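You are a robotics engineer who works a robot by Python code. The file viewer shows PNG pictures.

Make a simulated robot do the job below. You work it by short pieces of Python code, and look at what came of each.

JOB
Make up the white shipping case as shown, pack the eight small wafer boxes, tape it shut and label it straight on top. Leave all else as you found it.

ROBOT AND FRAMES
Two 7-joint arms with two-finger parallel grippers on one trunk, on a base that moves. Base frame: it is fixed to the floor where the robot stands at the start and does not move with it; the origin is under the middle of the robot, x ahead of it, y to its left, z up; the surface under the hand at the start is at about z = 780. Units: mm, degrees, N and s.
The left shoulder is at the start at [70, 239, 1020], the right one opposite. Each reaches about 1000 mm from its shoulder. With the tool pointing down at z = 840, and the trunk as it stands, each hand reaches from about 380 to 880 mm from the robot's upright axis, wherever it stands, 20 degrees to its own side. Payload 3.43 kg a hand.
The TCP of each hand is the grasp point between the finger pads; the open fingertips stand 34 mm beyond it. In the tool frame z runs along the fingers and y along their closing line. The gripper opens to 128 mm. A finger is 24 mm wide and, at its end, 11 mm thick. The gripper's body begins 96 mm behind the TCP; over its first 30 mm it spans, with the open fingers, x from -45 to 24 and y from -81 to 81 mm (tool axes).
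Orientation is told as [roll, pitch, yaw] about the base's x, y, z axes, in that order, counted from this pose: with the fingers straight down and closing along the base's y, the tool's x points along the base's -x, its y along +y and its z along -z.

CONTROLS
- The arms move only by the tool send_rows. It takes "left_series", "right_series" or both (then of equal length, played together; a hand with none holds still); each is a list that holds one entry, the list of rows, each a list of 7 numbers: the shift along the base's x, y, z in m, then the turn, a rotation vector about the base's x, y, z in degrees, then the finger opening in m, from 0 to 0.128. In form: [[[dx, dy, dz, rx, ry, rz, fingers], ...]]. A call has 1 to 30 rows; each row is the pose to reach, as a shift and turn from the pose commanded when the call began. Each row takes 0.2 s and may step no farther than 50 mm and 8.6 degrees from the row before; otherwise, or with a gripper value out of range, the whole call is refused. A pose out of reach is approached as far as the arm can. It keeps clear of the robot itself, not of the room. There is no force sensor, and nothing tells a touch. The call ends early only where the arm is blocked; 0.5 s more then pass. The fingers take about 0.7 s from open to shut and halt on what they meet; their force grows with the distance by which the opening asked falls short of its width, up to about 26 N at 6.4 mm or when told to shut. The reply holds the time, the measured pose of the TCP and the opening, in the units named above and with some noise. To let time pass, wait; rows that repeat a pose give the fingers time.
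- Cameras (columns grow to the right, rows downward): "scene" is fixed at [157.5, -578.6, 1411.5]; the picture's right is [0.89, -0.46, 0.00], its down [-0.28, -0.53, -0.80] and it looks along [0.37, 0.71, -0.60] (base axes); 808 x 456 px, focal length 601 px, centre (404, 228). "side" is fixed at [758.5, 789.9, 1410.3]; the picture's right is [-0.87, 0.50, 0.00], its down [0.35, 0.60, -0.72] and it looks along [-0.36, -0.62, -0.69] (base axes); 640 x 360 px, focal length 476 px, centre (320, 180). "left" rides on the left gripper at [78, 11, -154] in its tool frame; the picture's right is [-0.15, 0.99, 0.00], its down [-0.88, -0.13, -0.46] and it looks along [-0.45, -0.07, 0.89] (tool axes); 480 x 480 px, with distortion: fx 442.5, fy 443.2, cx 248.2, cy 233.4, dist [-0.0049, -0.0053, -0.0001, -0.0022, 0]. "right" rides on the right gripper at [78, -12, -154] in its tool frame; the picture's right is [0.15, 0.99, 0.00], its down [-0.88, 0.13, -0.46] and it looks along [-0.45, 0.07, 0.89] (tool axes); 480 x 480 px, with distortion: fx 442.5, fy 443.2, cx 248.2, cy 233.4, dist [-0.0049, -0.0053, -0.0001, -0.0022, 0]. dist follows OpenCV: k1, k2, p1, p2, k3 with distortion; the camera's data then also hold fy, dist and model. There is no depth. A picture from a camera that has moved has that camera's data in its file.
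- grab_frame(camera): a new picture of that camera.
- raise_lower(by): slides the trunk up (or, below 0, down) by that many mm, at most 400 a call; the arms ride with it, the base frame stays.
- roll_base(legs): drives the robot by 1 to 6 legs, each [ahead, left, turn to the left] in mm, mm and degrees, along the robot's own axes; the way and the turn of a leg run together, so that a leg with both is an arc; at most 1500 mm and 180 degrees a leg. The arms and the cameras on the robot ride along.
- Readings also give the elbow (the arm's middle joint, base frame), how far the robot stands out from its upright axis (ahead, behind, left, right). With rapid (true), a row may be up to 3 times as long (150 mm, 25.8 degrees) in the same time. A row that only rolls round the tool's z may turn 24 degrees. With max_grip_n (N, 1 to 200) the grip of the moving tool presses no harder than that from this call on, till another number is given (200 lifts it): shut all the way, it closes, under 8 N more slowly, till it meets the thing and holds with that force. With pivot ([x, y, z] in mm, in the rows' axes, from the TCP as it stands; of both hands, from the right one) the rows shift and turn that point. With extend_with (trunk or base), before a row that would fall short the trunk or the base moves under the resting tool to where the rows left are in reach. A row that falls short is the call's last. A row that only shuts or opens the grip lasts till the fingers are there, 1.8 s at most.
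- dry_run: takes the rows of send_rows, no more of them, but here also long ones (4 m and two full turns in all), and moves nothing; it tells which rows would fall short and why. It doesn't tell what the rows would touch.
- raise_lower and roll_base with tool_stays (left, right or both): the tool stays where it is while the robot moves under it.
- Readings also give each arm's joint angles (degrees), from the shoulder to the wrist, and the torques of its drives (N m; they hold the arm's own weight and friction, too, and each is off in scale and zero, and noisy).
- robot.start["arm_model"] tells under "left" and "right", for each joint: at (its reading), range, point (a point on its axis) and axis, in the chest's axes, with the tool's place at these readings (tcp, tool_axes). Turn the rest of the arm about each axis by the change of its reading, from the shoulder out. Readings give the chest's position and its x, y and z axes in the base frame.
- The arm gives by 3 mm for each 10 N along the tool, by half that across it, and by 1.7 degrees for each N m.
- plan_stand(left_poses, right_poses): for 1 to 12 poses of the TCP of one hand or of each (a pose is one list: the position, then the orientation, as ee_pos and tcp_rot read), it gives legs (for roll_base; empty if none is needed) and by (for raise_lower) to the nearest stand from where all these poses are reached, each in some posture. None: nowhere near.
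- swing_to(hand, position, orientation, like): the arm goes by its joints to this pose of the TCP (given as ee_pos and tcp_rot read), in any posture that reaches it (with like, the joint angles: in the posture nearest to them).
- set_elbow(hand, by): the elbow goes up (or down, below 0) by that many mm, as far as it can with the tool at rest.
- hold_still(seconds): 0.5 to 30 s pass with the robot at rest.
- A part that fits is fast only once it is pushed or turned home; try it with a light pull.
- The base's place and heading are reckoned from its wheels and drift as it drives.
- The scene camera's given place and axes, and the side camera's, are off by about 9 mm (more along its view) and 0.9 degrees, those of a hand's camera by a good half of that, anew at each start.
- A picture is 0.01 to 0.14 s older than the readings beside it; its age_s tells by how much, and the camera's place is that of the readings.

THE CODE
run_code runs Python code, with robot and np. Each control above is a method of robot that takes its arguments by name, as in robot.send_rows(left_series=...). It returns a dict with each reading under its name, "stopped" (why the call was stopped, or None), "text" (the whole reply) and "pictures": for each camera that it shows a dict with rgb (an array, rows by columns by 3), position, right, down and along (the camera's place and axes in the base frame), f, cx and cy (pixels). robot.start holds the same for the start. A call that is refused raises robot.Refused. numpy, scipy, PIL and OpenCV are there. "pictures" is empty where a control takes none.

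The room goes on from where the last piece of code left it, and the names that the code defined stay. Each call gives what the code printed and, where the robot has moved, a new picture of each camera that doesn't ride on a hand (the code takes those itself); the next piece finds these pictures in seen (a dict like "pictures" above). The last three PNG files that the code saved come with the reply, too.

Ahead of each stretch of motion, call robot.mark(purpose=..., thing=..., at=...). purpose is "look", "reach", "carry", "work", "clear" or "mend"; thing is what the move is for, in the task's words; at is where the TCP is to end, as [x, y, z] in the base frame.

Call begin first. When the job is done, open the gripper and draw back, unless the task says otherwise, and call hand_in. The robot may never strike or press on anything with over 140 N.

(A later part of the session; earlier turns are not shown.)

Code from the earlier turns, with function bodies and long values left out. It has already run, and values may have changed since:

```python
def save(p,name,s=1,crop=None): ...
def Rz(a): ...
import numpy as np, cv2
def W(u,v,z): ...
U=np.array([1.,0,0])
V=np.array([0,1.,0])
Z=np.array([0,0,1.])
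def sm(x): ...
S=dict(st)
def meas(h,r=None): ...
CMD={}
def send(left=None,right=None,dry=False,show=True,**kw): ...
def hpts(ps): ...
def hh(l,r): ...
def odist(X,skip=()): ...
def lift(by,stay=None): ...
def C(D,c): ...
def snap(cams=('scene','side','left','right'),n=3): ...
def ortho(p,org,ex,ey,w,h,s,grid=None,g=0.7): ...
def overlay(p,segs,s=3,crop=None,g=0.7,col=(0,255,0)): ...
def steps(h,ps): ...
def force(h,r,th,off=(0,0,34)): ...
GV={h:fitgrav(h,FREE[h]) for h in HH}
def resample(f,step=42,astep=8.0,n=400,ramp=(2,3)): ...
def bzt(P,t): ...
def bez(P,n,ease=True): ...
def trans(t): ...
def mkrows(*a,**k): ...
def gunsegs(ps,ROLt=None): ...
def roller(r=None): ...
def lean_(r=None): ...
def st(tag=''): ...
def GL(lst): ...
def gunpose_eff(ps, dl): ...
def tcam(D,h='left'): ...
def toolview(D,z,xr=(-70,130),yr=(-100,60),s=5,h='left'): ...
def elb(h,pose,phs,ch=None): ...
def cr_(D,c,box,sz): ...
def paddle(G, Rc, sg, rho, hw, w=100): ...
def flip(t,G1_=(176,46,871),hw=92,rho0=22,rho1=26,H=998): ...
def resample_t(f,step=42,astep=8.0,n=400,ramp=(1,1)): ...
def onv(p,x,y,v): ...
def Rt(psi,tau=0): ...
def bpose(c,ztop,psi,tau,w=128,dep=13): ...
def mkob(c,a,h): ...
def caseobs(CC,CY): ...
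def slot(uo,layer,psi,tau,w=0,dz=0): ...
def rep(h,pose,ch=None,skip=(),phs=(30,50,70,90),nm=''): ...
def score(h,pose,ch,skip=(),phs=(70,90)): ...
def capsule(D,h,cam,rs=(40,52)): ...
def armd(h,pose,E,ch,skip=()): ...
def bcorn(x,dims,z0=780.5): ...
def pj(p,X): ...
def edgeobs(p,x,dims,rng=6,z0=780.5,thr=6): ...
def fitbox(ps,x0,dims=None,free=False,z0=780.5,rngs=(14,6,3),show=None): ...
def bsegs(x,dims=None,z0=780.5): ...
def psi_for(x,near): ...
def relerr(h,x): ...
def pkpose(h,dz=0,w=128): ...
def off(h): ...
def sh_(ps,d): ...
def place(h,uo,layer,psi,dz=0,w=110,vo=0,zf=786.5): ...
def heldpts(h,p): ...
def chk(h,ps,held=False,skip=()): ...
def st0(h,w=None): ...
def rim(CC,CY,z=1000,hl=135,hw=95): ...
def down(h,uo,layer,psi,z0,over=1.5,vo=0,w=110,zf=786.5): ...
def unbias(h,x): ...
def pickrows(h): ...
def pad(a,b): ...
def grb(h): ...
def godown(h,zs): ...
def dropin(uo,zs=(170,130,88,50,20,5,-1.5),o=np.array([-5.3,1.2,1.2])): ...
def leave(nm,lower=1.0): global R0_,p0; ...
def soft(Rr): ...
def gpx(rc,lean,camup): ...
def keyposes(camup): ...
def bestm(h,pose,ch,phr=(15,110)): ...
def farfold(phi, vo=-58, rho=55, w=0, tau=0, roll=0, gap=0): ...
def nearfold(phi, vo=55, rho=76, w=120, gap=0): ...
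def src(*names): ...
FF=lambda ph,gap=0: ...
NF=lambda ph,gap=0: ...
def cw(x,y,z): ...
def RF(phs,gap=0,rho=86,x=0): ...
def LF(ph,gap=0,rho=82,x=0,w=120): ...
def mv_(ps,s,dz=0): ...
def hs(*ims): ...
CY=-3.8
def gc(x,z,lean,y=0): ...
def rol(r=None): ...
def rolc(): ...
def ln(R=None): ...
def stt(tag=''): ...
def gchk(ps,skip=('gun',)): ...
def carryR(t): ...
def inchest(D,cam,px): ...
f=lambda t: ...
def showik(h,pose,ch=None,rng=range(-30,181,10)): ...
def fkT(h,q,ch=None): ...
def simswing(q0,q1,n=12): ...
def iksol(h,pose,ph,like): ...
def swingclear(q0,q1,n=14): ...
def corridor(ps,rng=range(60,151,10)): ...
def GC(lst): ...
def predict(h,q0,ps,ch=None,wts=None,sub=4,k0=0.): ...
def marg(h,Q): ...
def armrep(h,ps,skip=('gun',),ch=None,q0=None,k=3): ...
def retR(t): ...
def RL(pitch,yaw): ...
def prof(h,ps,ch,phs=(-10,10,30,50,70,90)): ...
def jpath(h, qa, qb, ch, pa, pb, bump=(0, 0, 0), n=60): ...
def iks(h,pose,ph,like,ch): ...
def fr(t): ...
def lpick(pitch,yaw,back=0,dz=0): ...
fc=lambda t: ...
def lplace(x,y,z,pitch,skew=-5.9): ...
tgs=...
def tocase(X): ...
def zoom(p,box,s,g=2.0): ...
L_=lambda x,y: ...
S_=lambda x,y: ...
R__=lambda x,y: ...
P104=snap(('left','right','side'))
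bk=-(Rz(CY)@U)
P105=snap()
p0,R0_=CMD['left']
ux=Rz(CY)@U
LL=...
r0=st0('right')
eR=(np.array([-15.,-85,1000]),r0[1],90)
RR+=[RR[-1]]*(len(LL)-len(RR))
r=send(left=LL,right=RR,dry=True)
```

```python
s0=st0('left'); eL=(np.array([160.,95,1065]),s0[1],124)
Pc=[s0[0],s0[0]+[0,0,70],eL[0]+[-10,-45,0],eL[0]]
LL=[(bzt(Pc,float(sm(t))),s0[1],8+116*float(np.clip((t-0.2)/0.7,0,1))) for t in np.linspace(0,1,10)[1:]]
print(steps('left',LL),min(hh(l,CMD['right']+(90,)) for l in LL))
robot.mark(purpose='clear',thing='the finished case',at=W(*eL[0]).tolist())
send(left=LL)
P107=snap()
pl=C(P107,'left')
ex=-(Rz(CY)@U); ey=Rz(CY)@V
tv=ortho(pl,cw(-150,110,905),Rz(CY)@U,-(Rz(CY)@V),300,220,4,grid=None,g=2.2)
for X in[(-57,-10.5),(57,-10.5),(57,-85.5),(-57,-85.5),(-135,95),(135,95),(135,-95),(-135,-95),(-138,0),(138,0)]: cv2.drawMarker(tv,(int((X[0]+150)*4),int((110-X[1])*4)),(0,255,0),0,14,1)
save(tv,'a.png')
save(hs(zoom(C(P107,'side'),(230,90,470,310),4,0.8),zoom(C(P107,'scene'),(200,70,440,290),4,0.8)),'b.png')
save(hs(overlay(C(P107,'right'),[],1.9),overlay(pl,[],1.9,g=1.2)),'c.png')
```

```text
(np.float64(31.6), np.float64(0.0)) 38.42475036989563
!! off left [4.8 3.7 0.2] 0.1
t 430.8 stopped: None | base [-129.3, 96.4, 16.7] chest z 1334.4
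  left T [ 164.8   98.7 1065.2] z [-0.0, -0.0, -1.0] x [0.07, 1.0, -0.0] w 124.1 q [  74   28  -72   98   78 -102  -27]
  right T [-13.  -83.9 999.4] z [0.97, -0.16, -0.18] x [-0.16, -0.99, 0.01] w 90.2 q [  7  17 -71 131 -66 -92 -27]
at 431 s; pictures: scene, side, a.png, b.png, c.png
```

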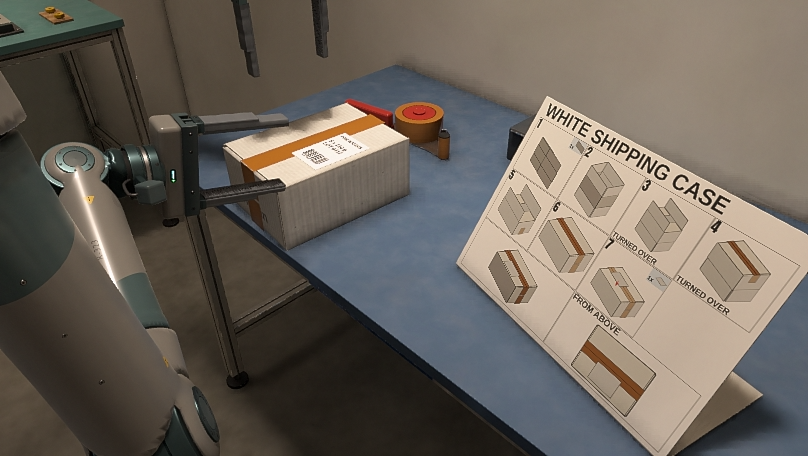

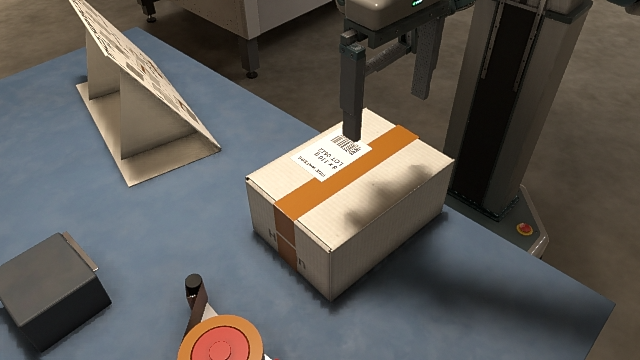

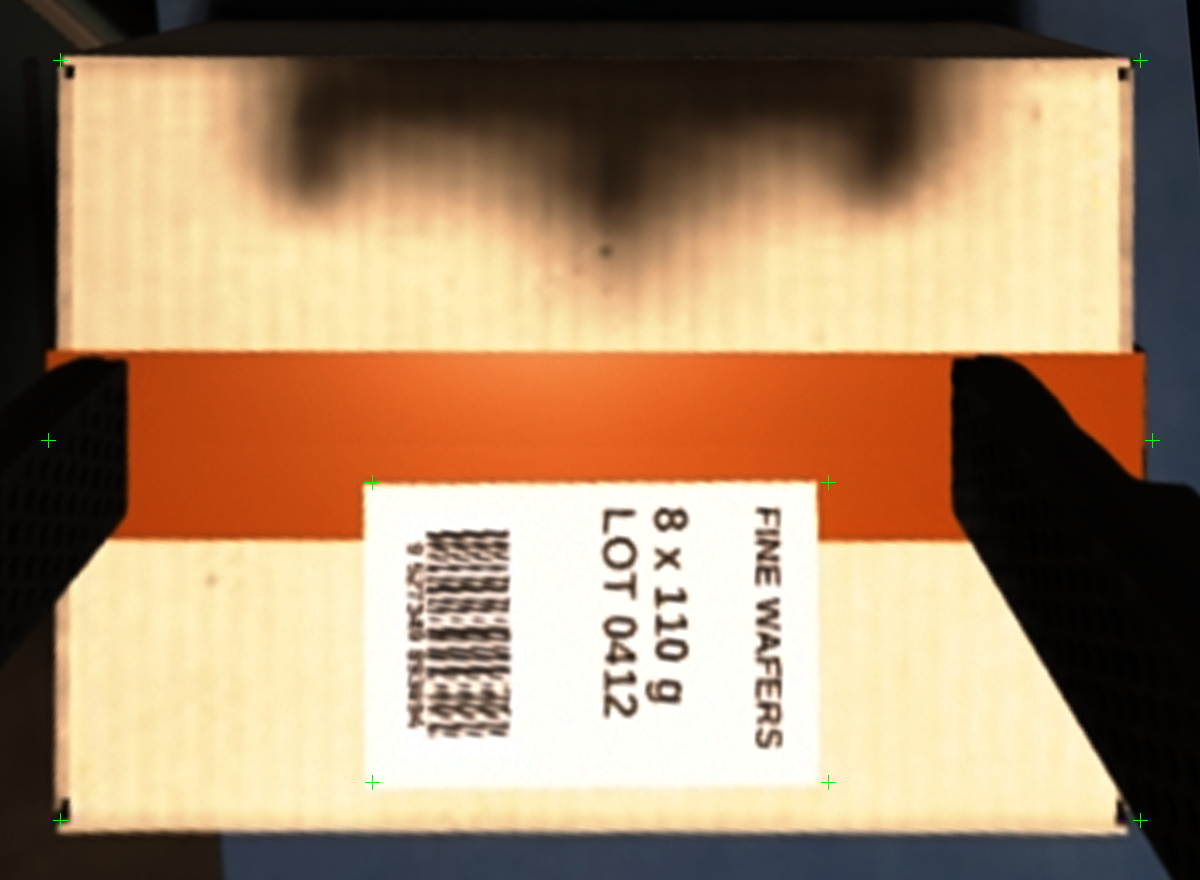

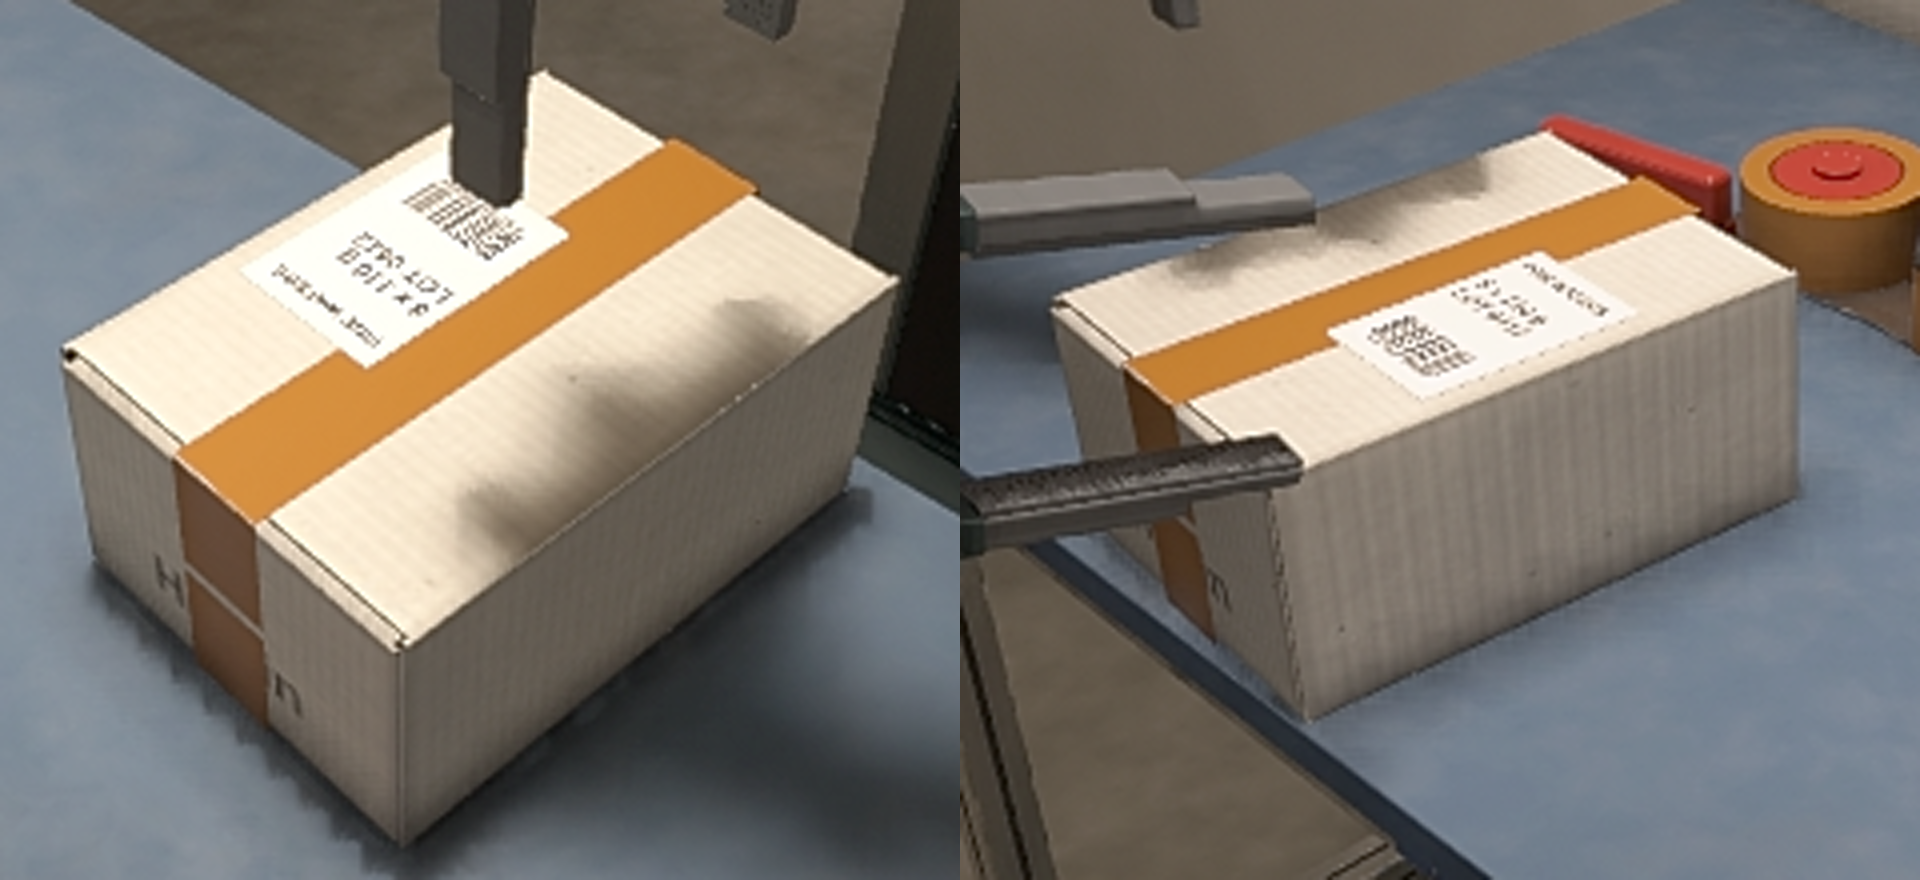

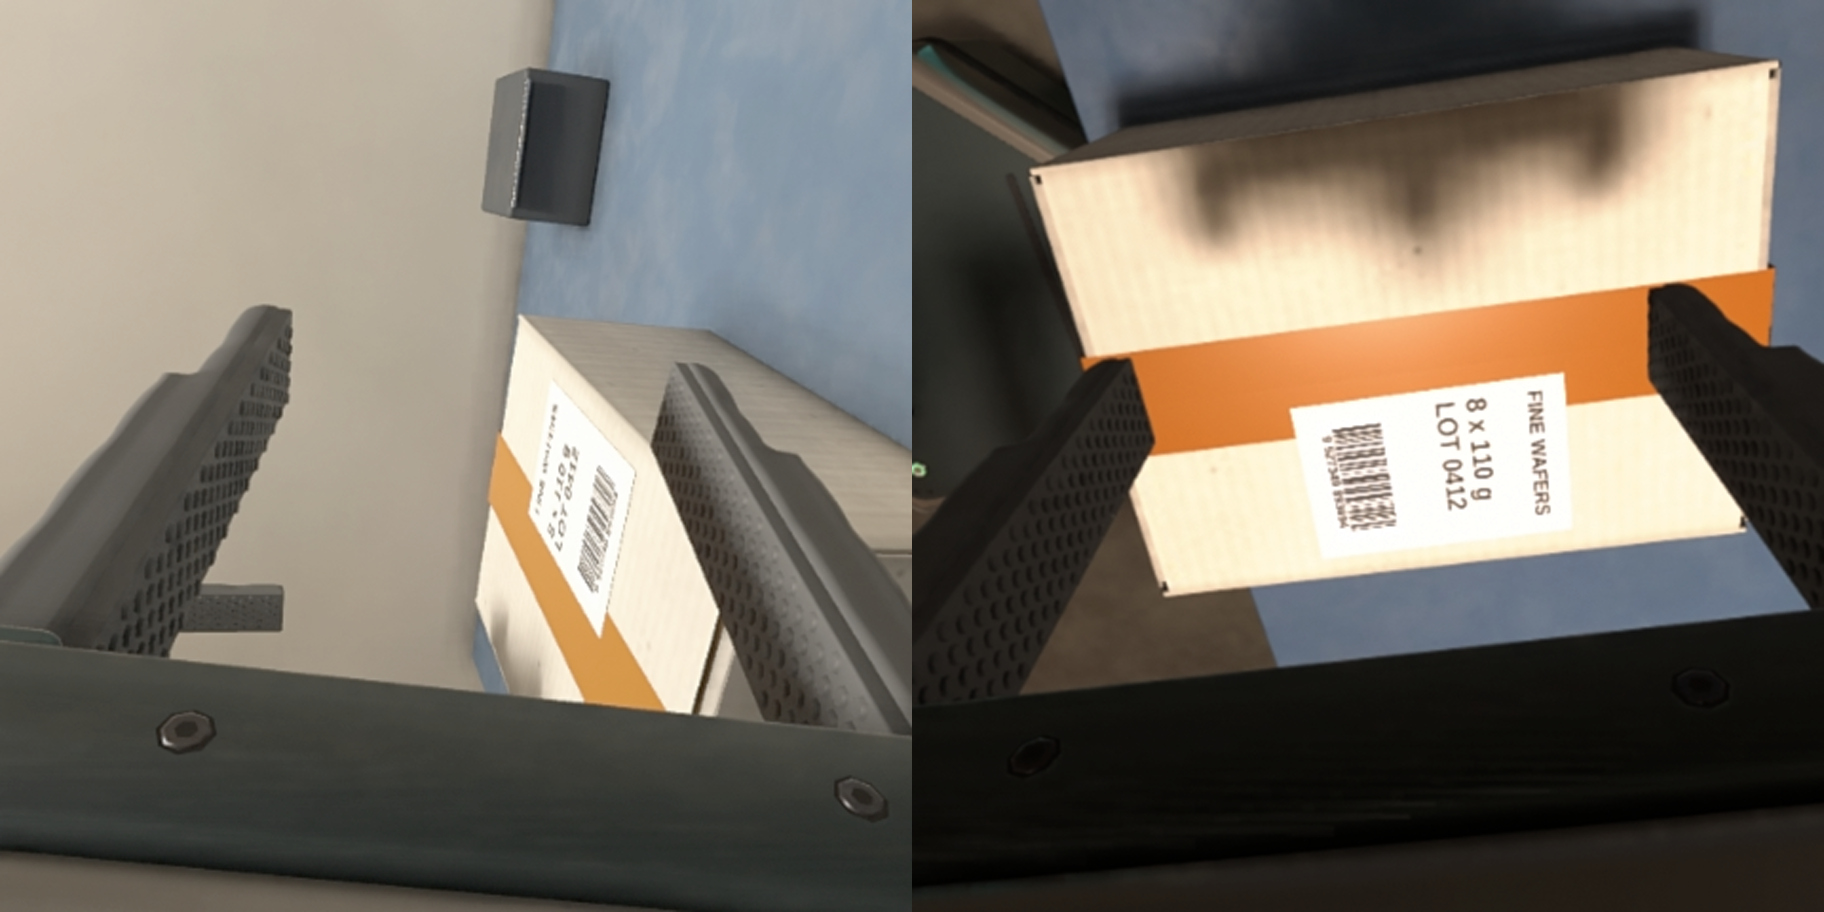

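```python
robot.mark(purpose='clear',thing='the finished case',at=W(*(CMD['right'][0]+Z*90)).tolist())
lift(90)
P108=snap(('scene','side'))
st_=robot.start['pictures']
a=np.hstack([st_['scene']['rgb'],np.asarray(P108['scene']['rgb']).astype(np.uint8)]); b=np.hstack([st_['side']['rgb'],np.asarray(P108['side']['rgb']).astype(np.uint8)])
b=cv2.resize(b,(a.shape[1],int(b.shape[0]*a.shape[1]/b.shape[1])))
save(np.vstack([a,b]),'a.png')
bl=[(0.5*st_[c]['rgb'].astype(float)+0.5*np.asarray(P108[c]['rgb'],float)).astype(np.uint8) for c in('scene','side')]
save(hs(cv2.resize(bl[0][60:456,330:808],None,fx=2,fy=2),cv2.resize(bl[1][:,:400],None,fx=2.2,fy=2.2)),'b.png')
print(odist(hpts(meas('right')+(90,))),odist(hpts(meas('left')+(124,))))
```

```text
left meas-cmd [ 4.7  2.5 -1.2] 0.1
right meas-cmd [ 2.9  0.8 -3.3] 0.8
t 432.6 stopped: None | base [-129.3, 96.4, 16.7] chest z 1425.1
  left T [ 164.7   97.5 1153.8] z [-0.0, -0.0, -1.0] x [0.07, 1.0, -0.0] w 124.1 q [  75   28  -73   98   78 -101  -26]
  right T [ -12.1  -84.2 1086.7] z [0.97, -0.16, -0.18] x [-0.16, -0.99, 0.01] w 90.2 q [  7  17 -72 131 -66 -92 -26]
('case', 125) ('case', 215)
at 433 s; pictures: scene, side, a.png, b.png
```

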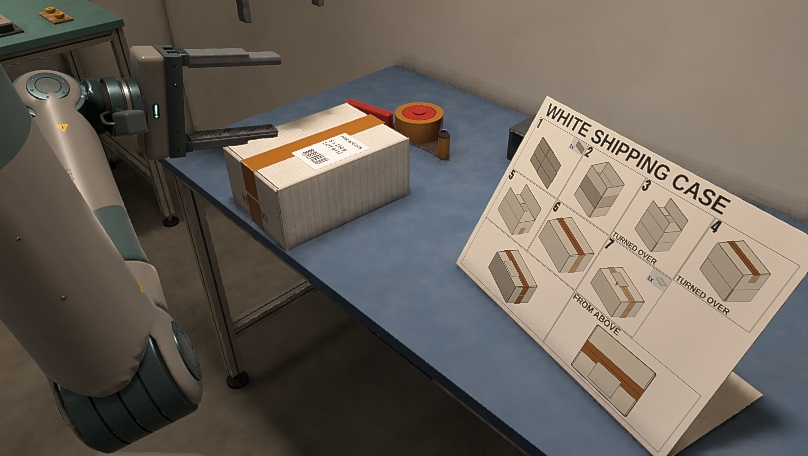

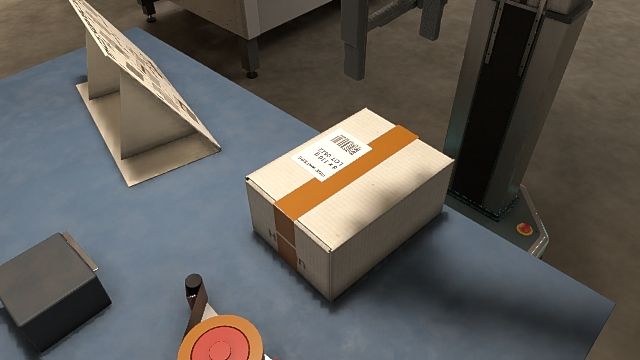

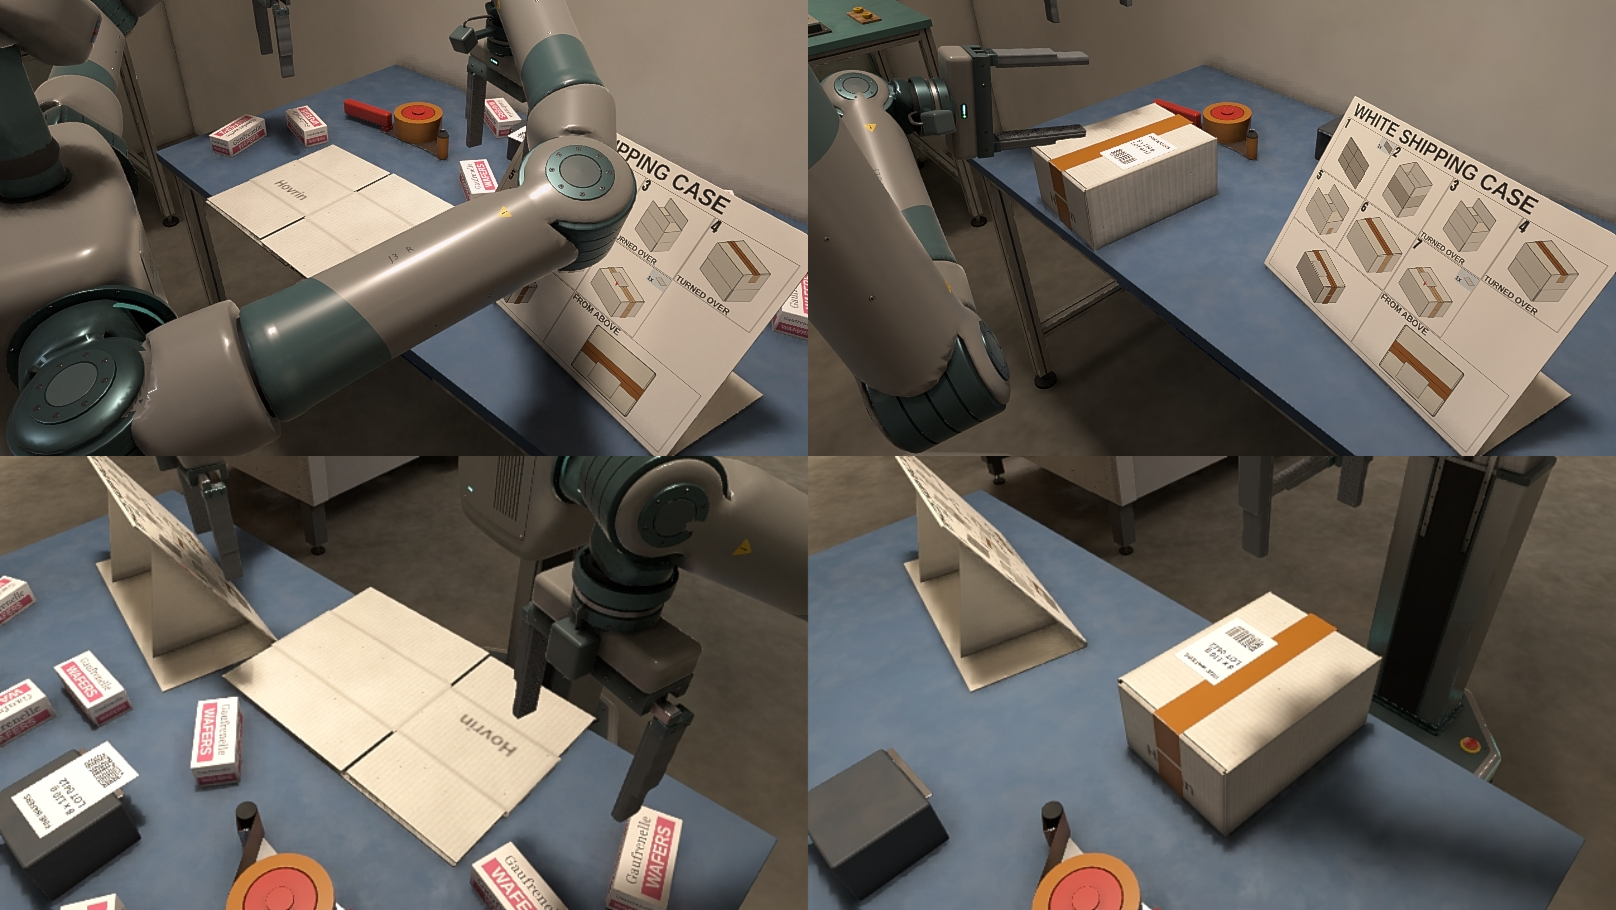

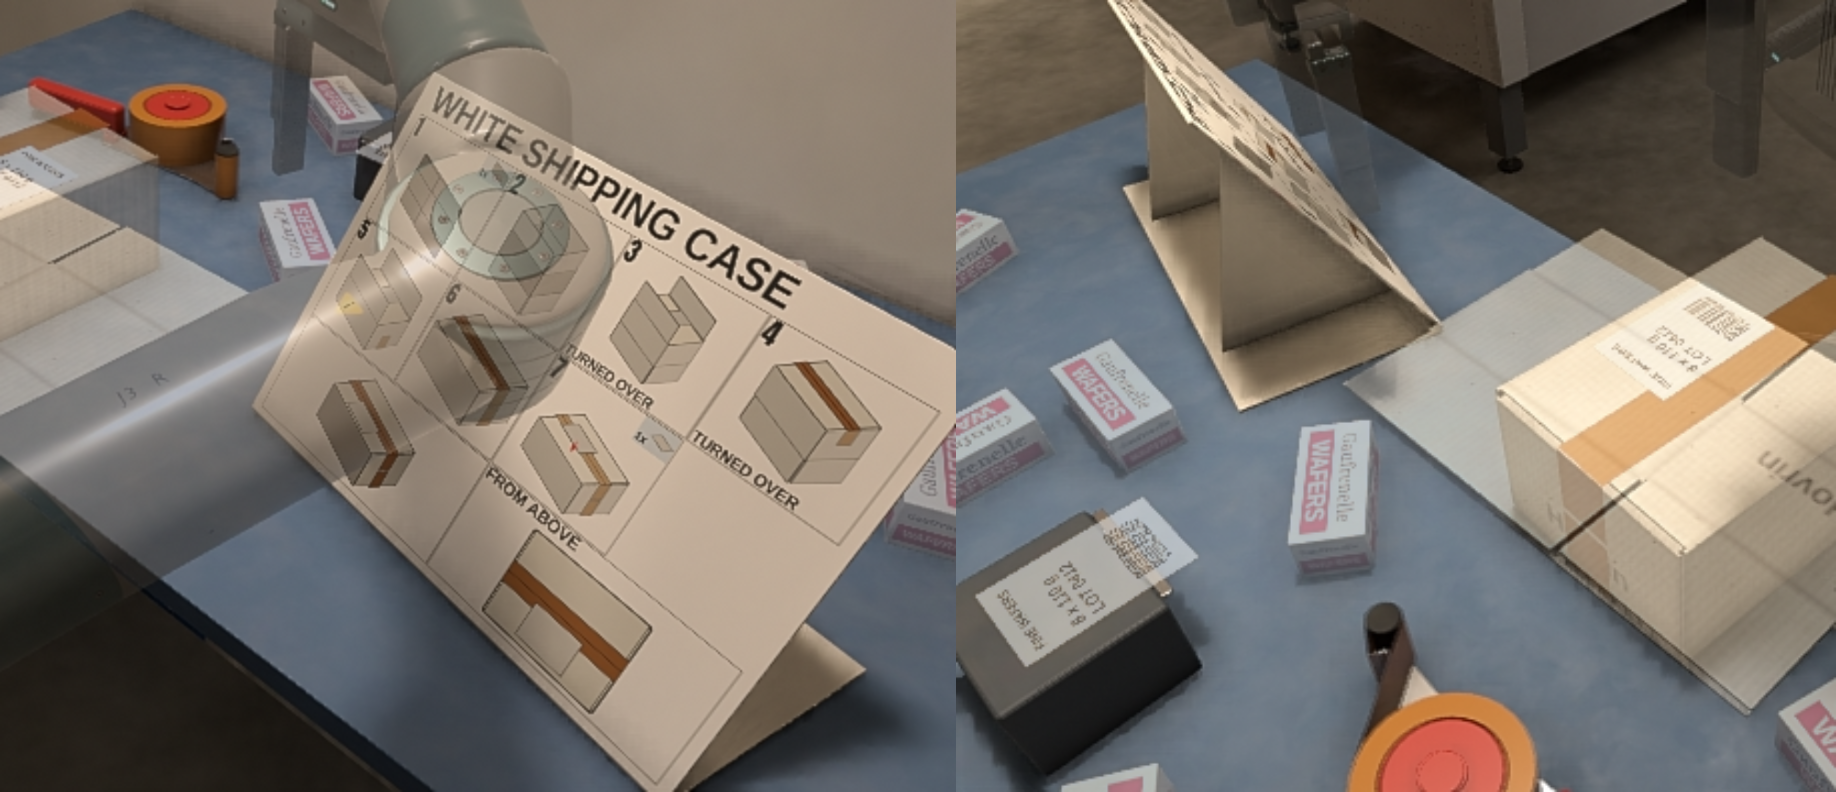

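Request:
hand_in()

```text
Handed in.
```

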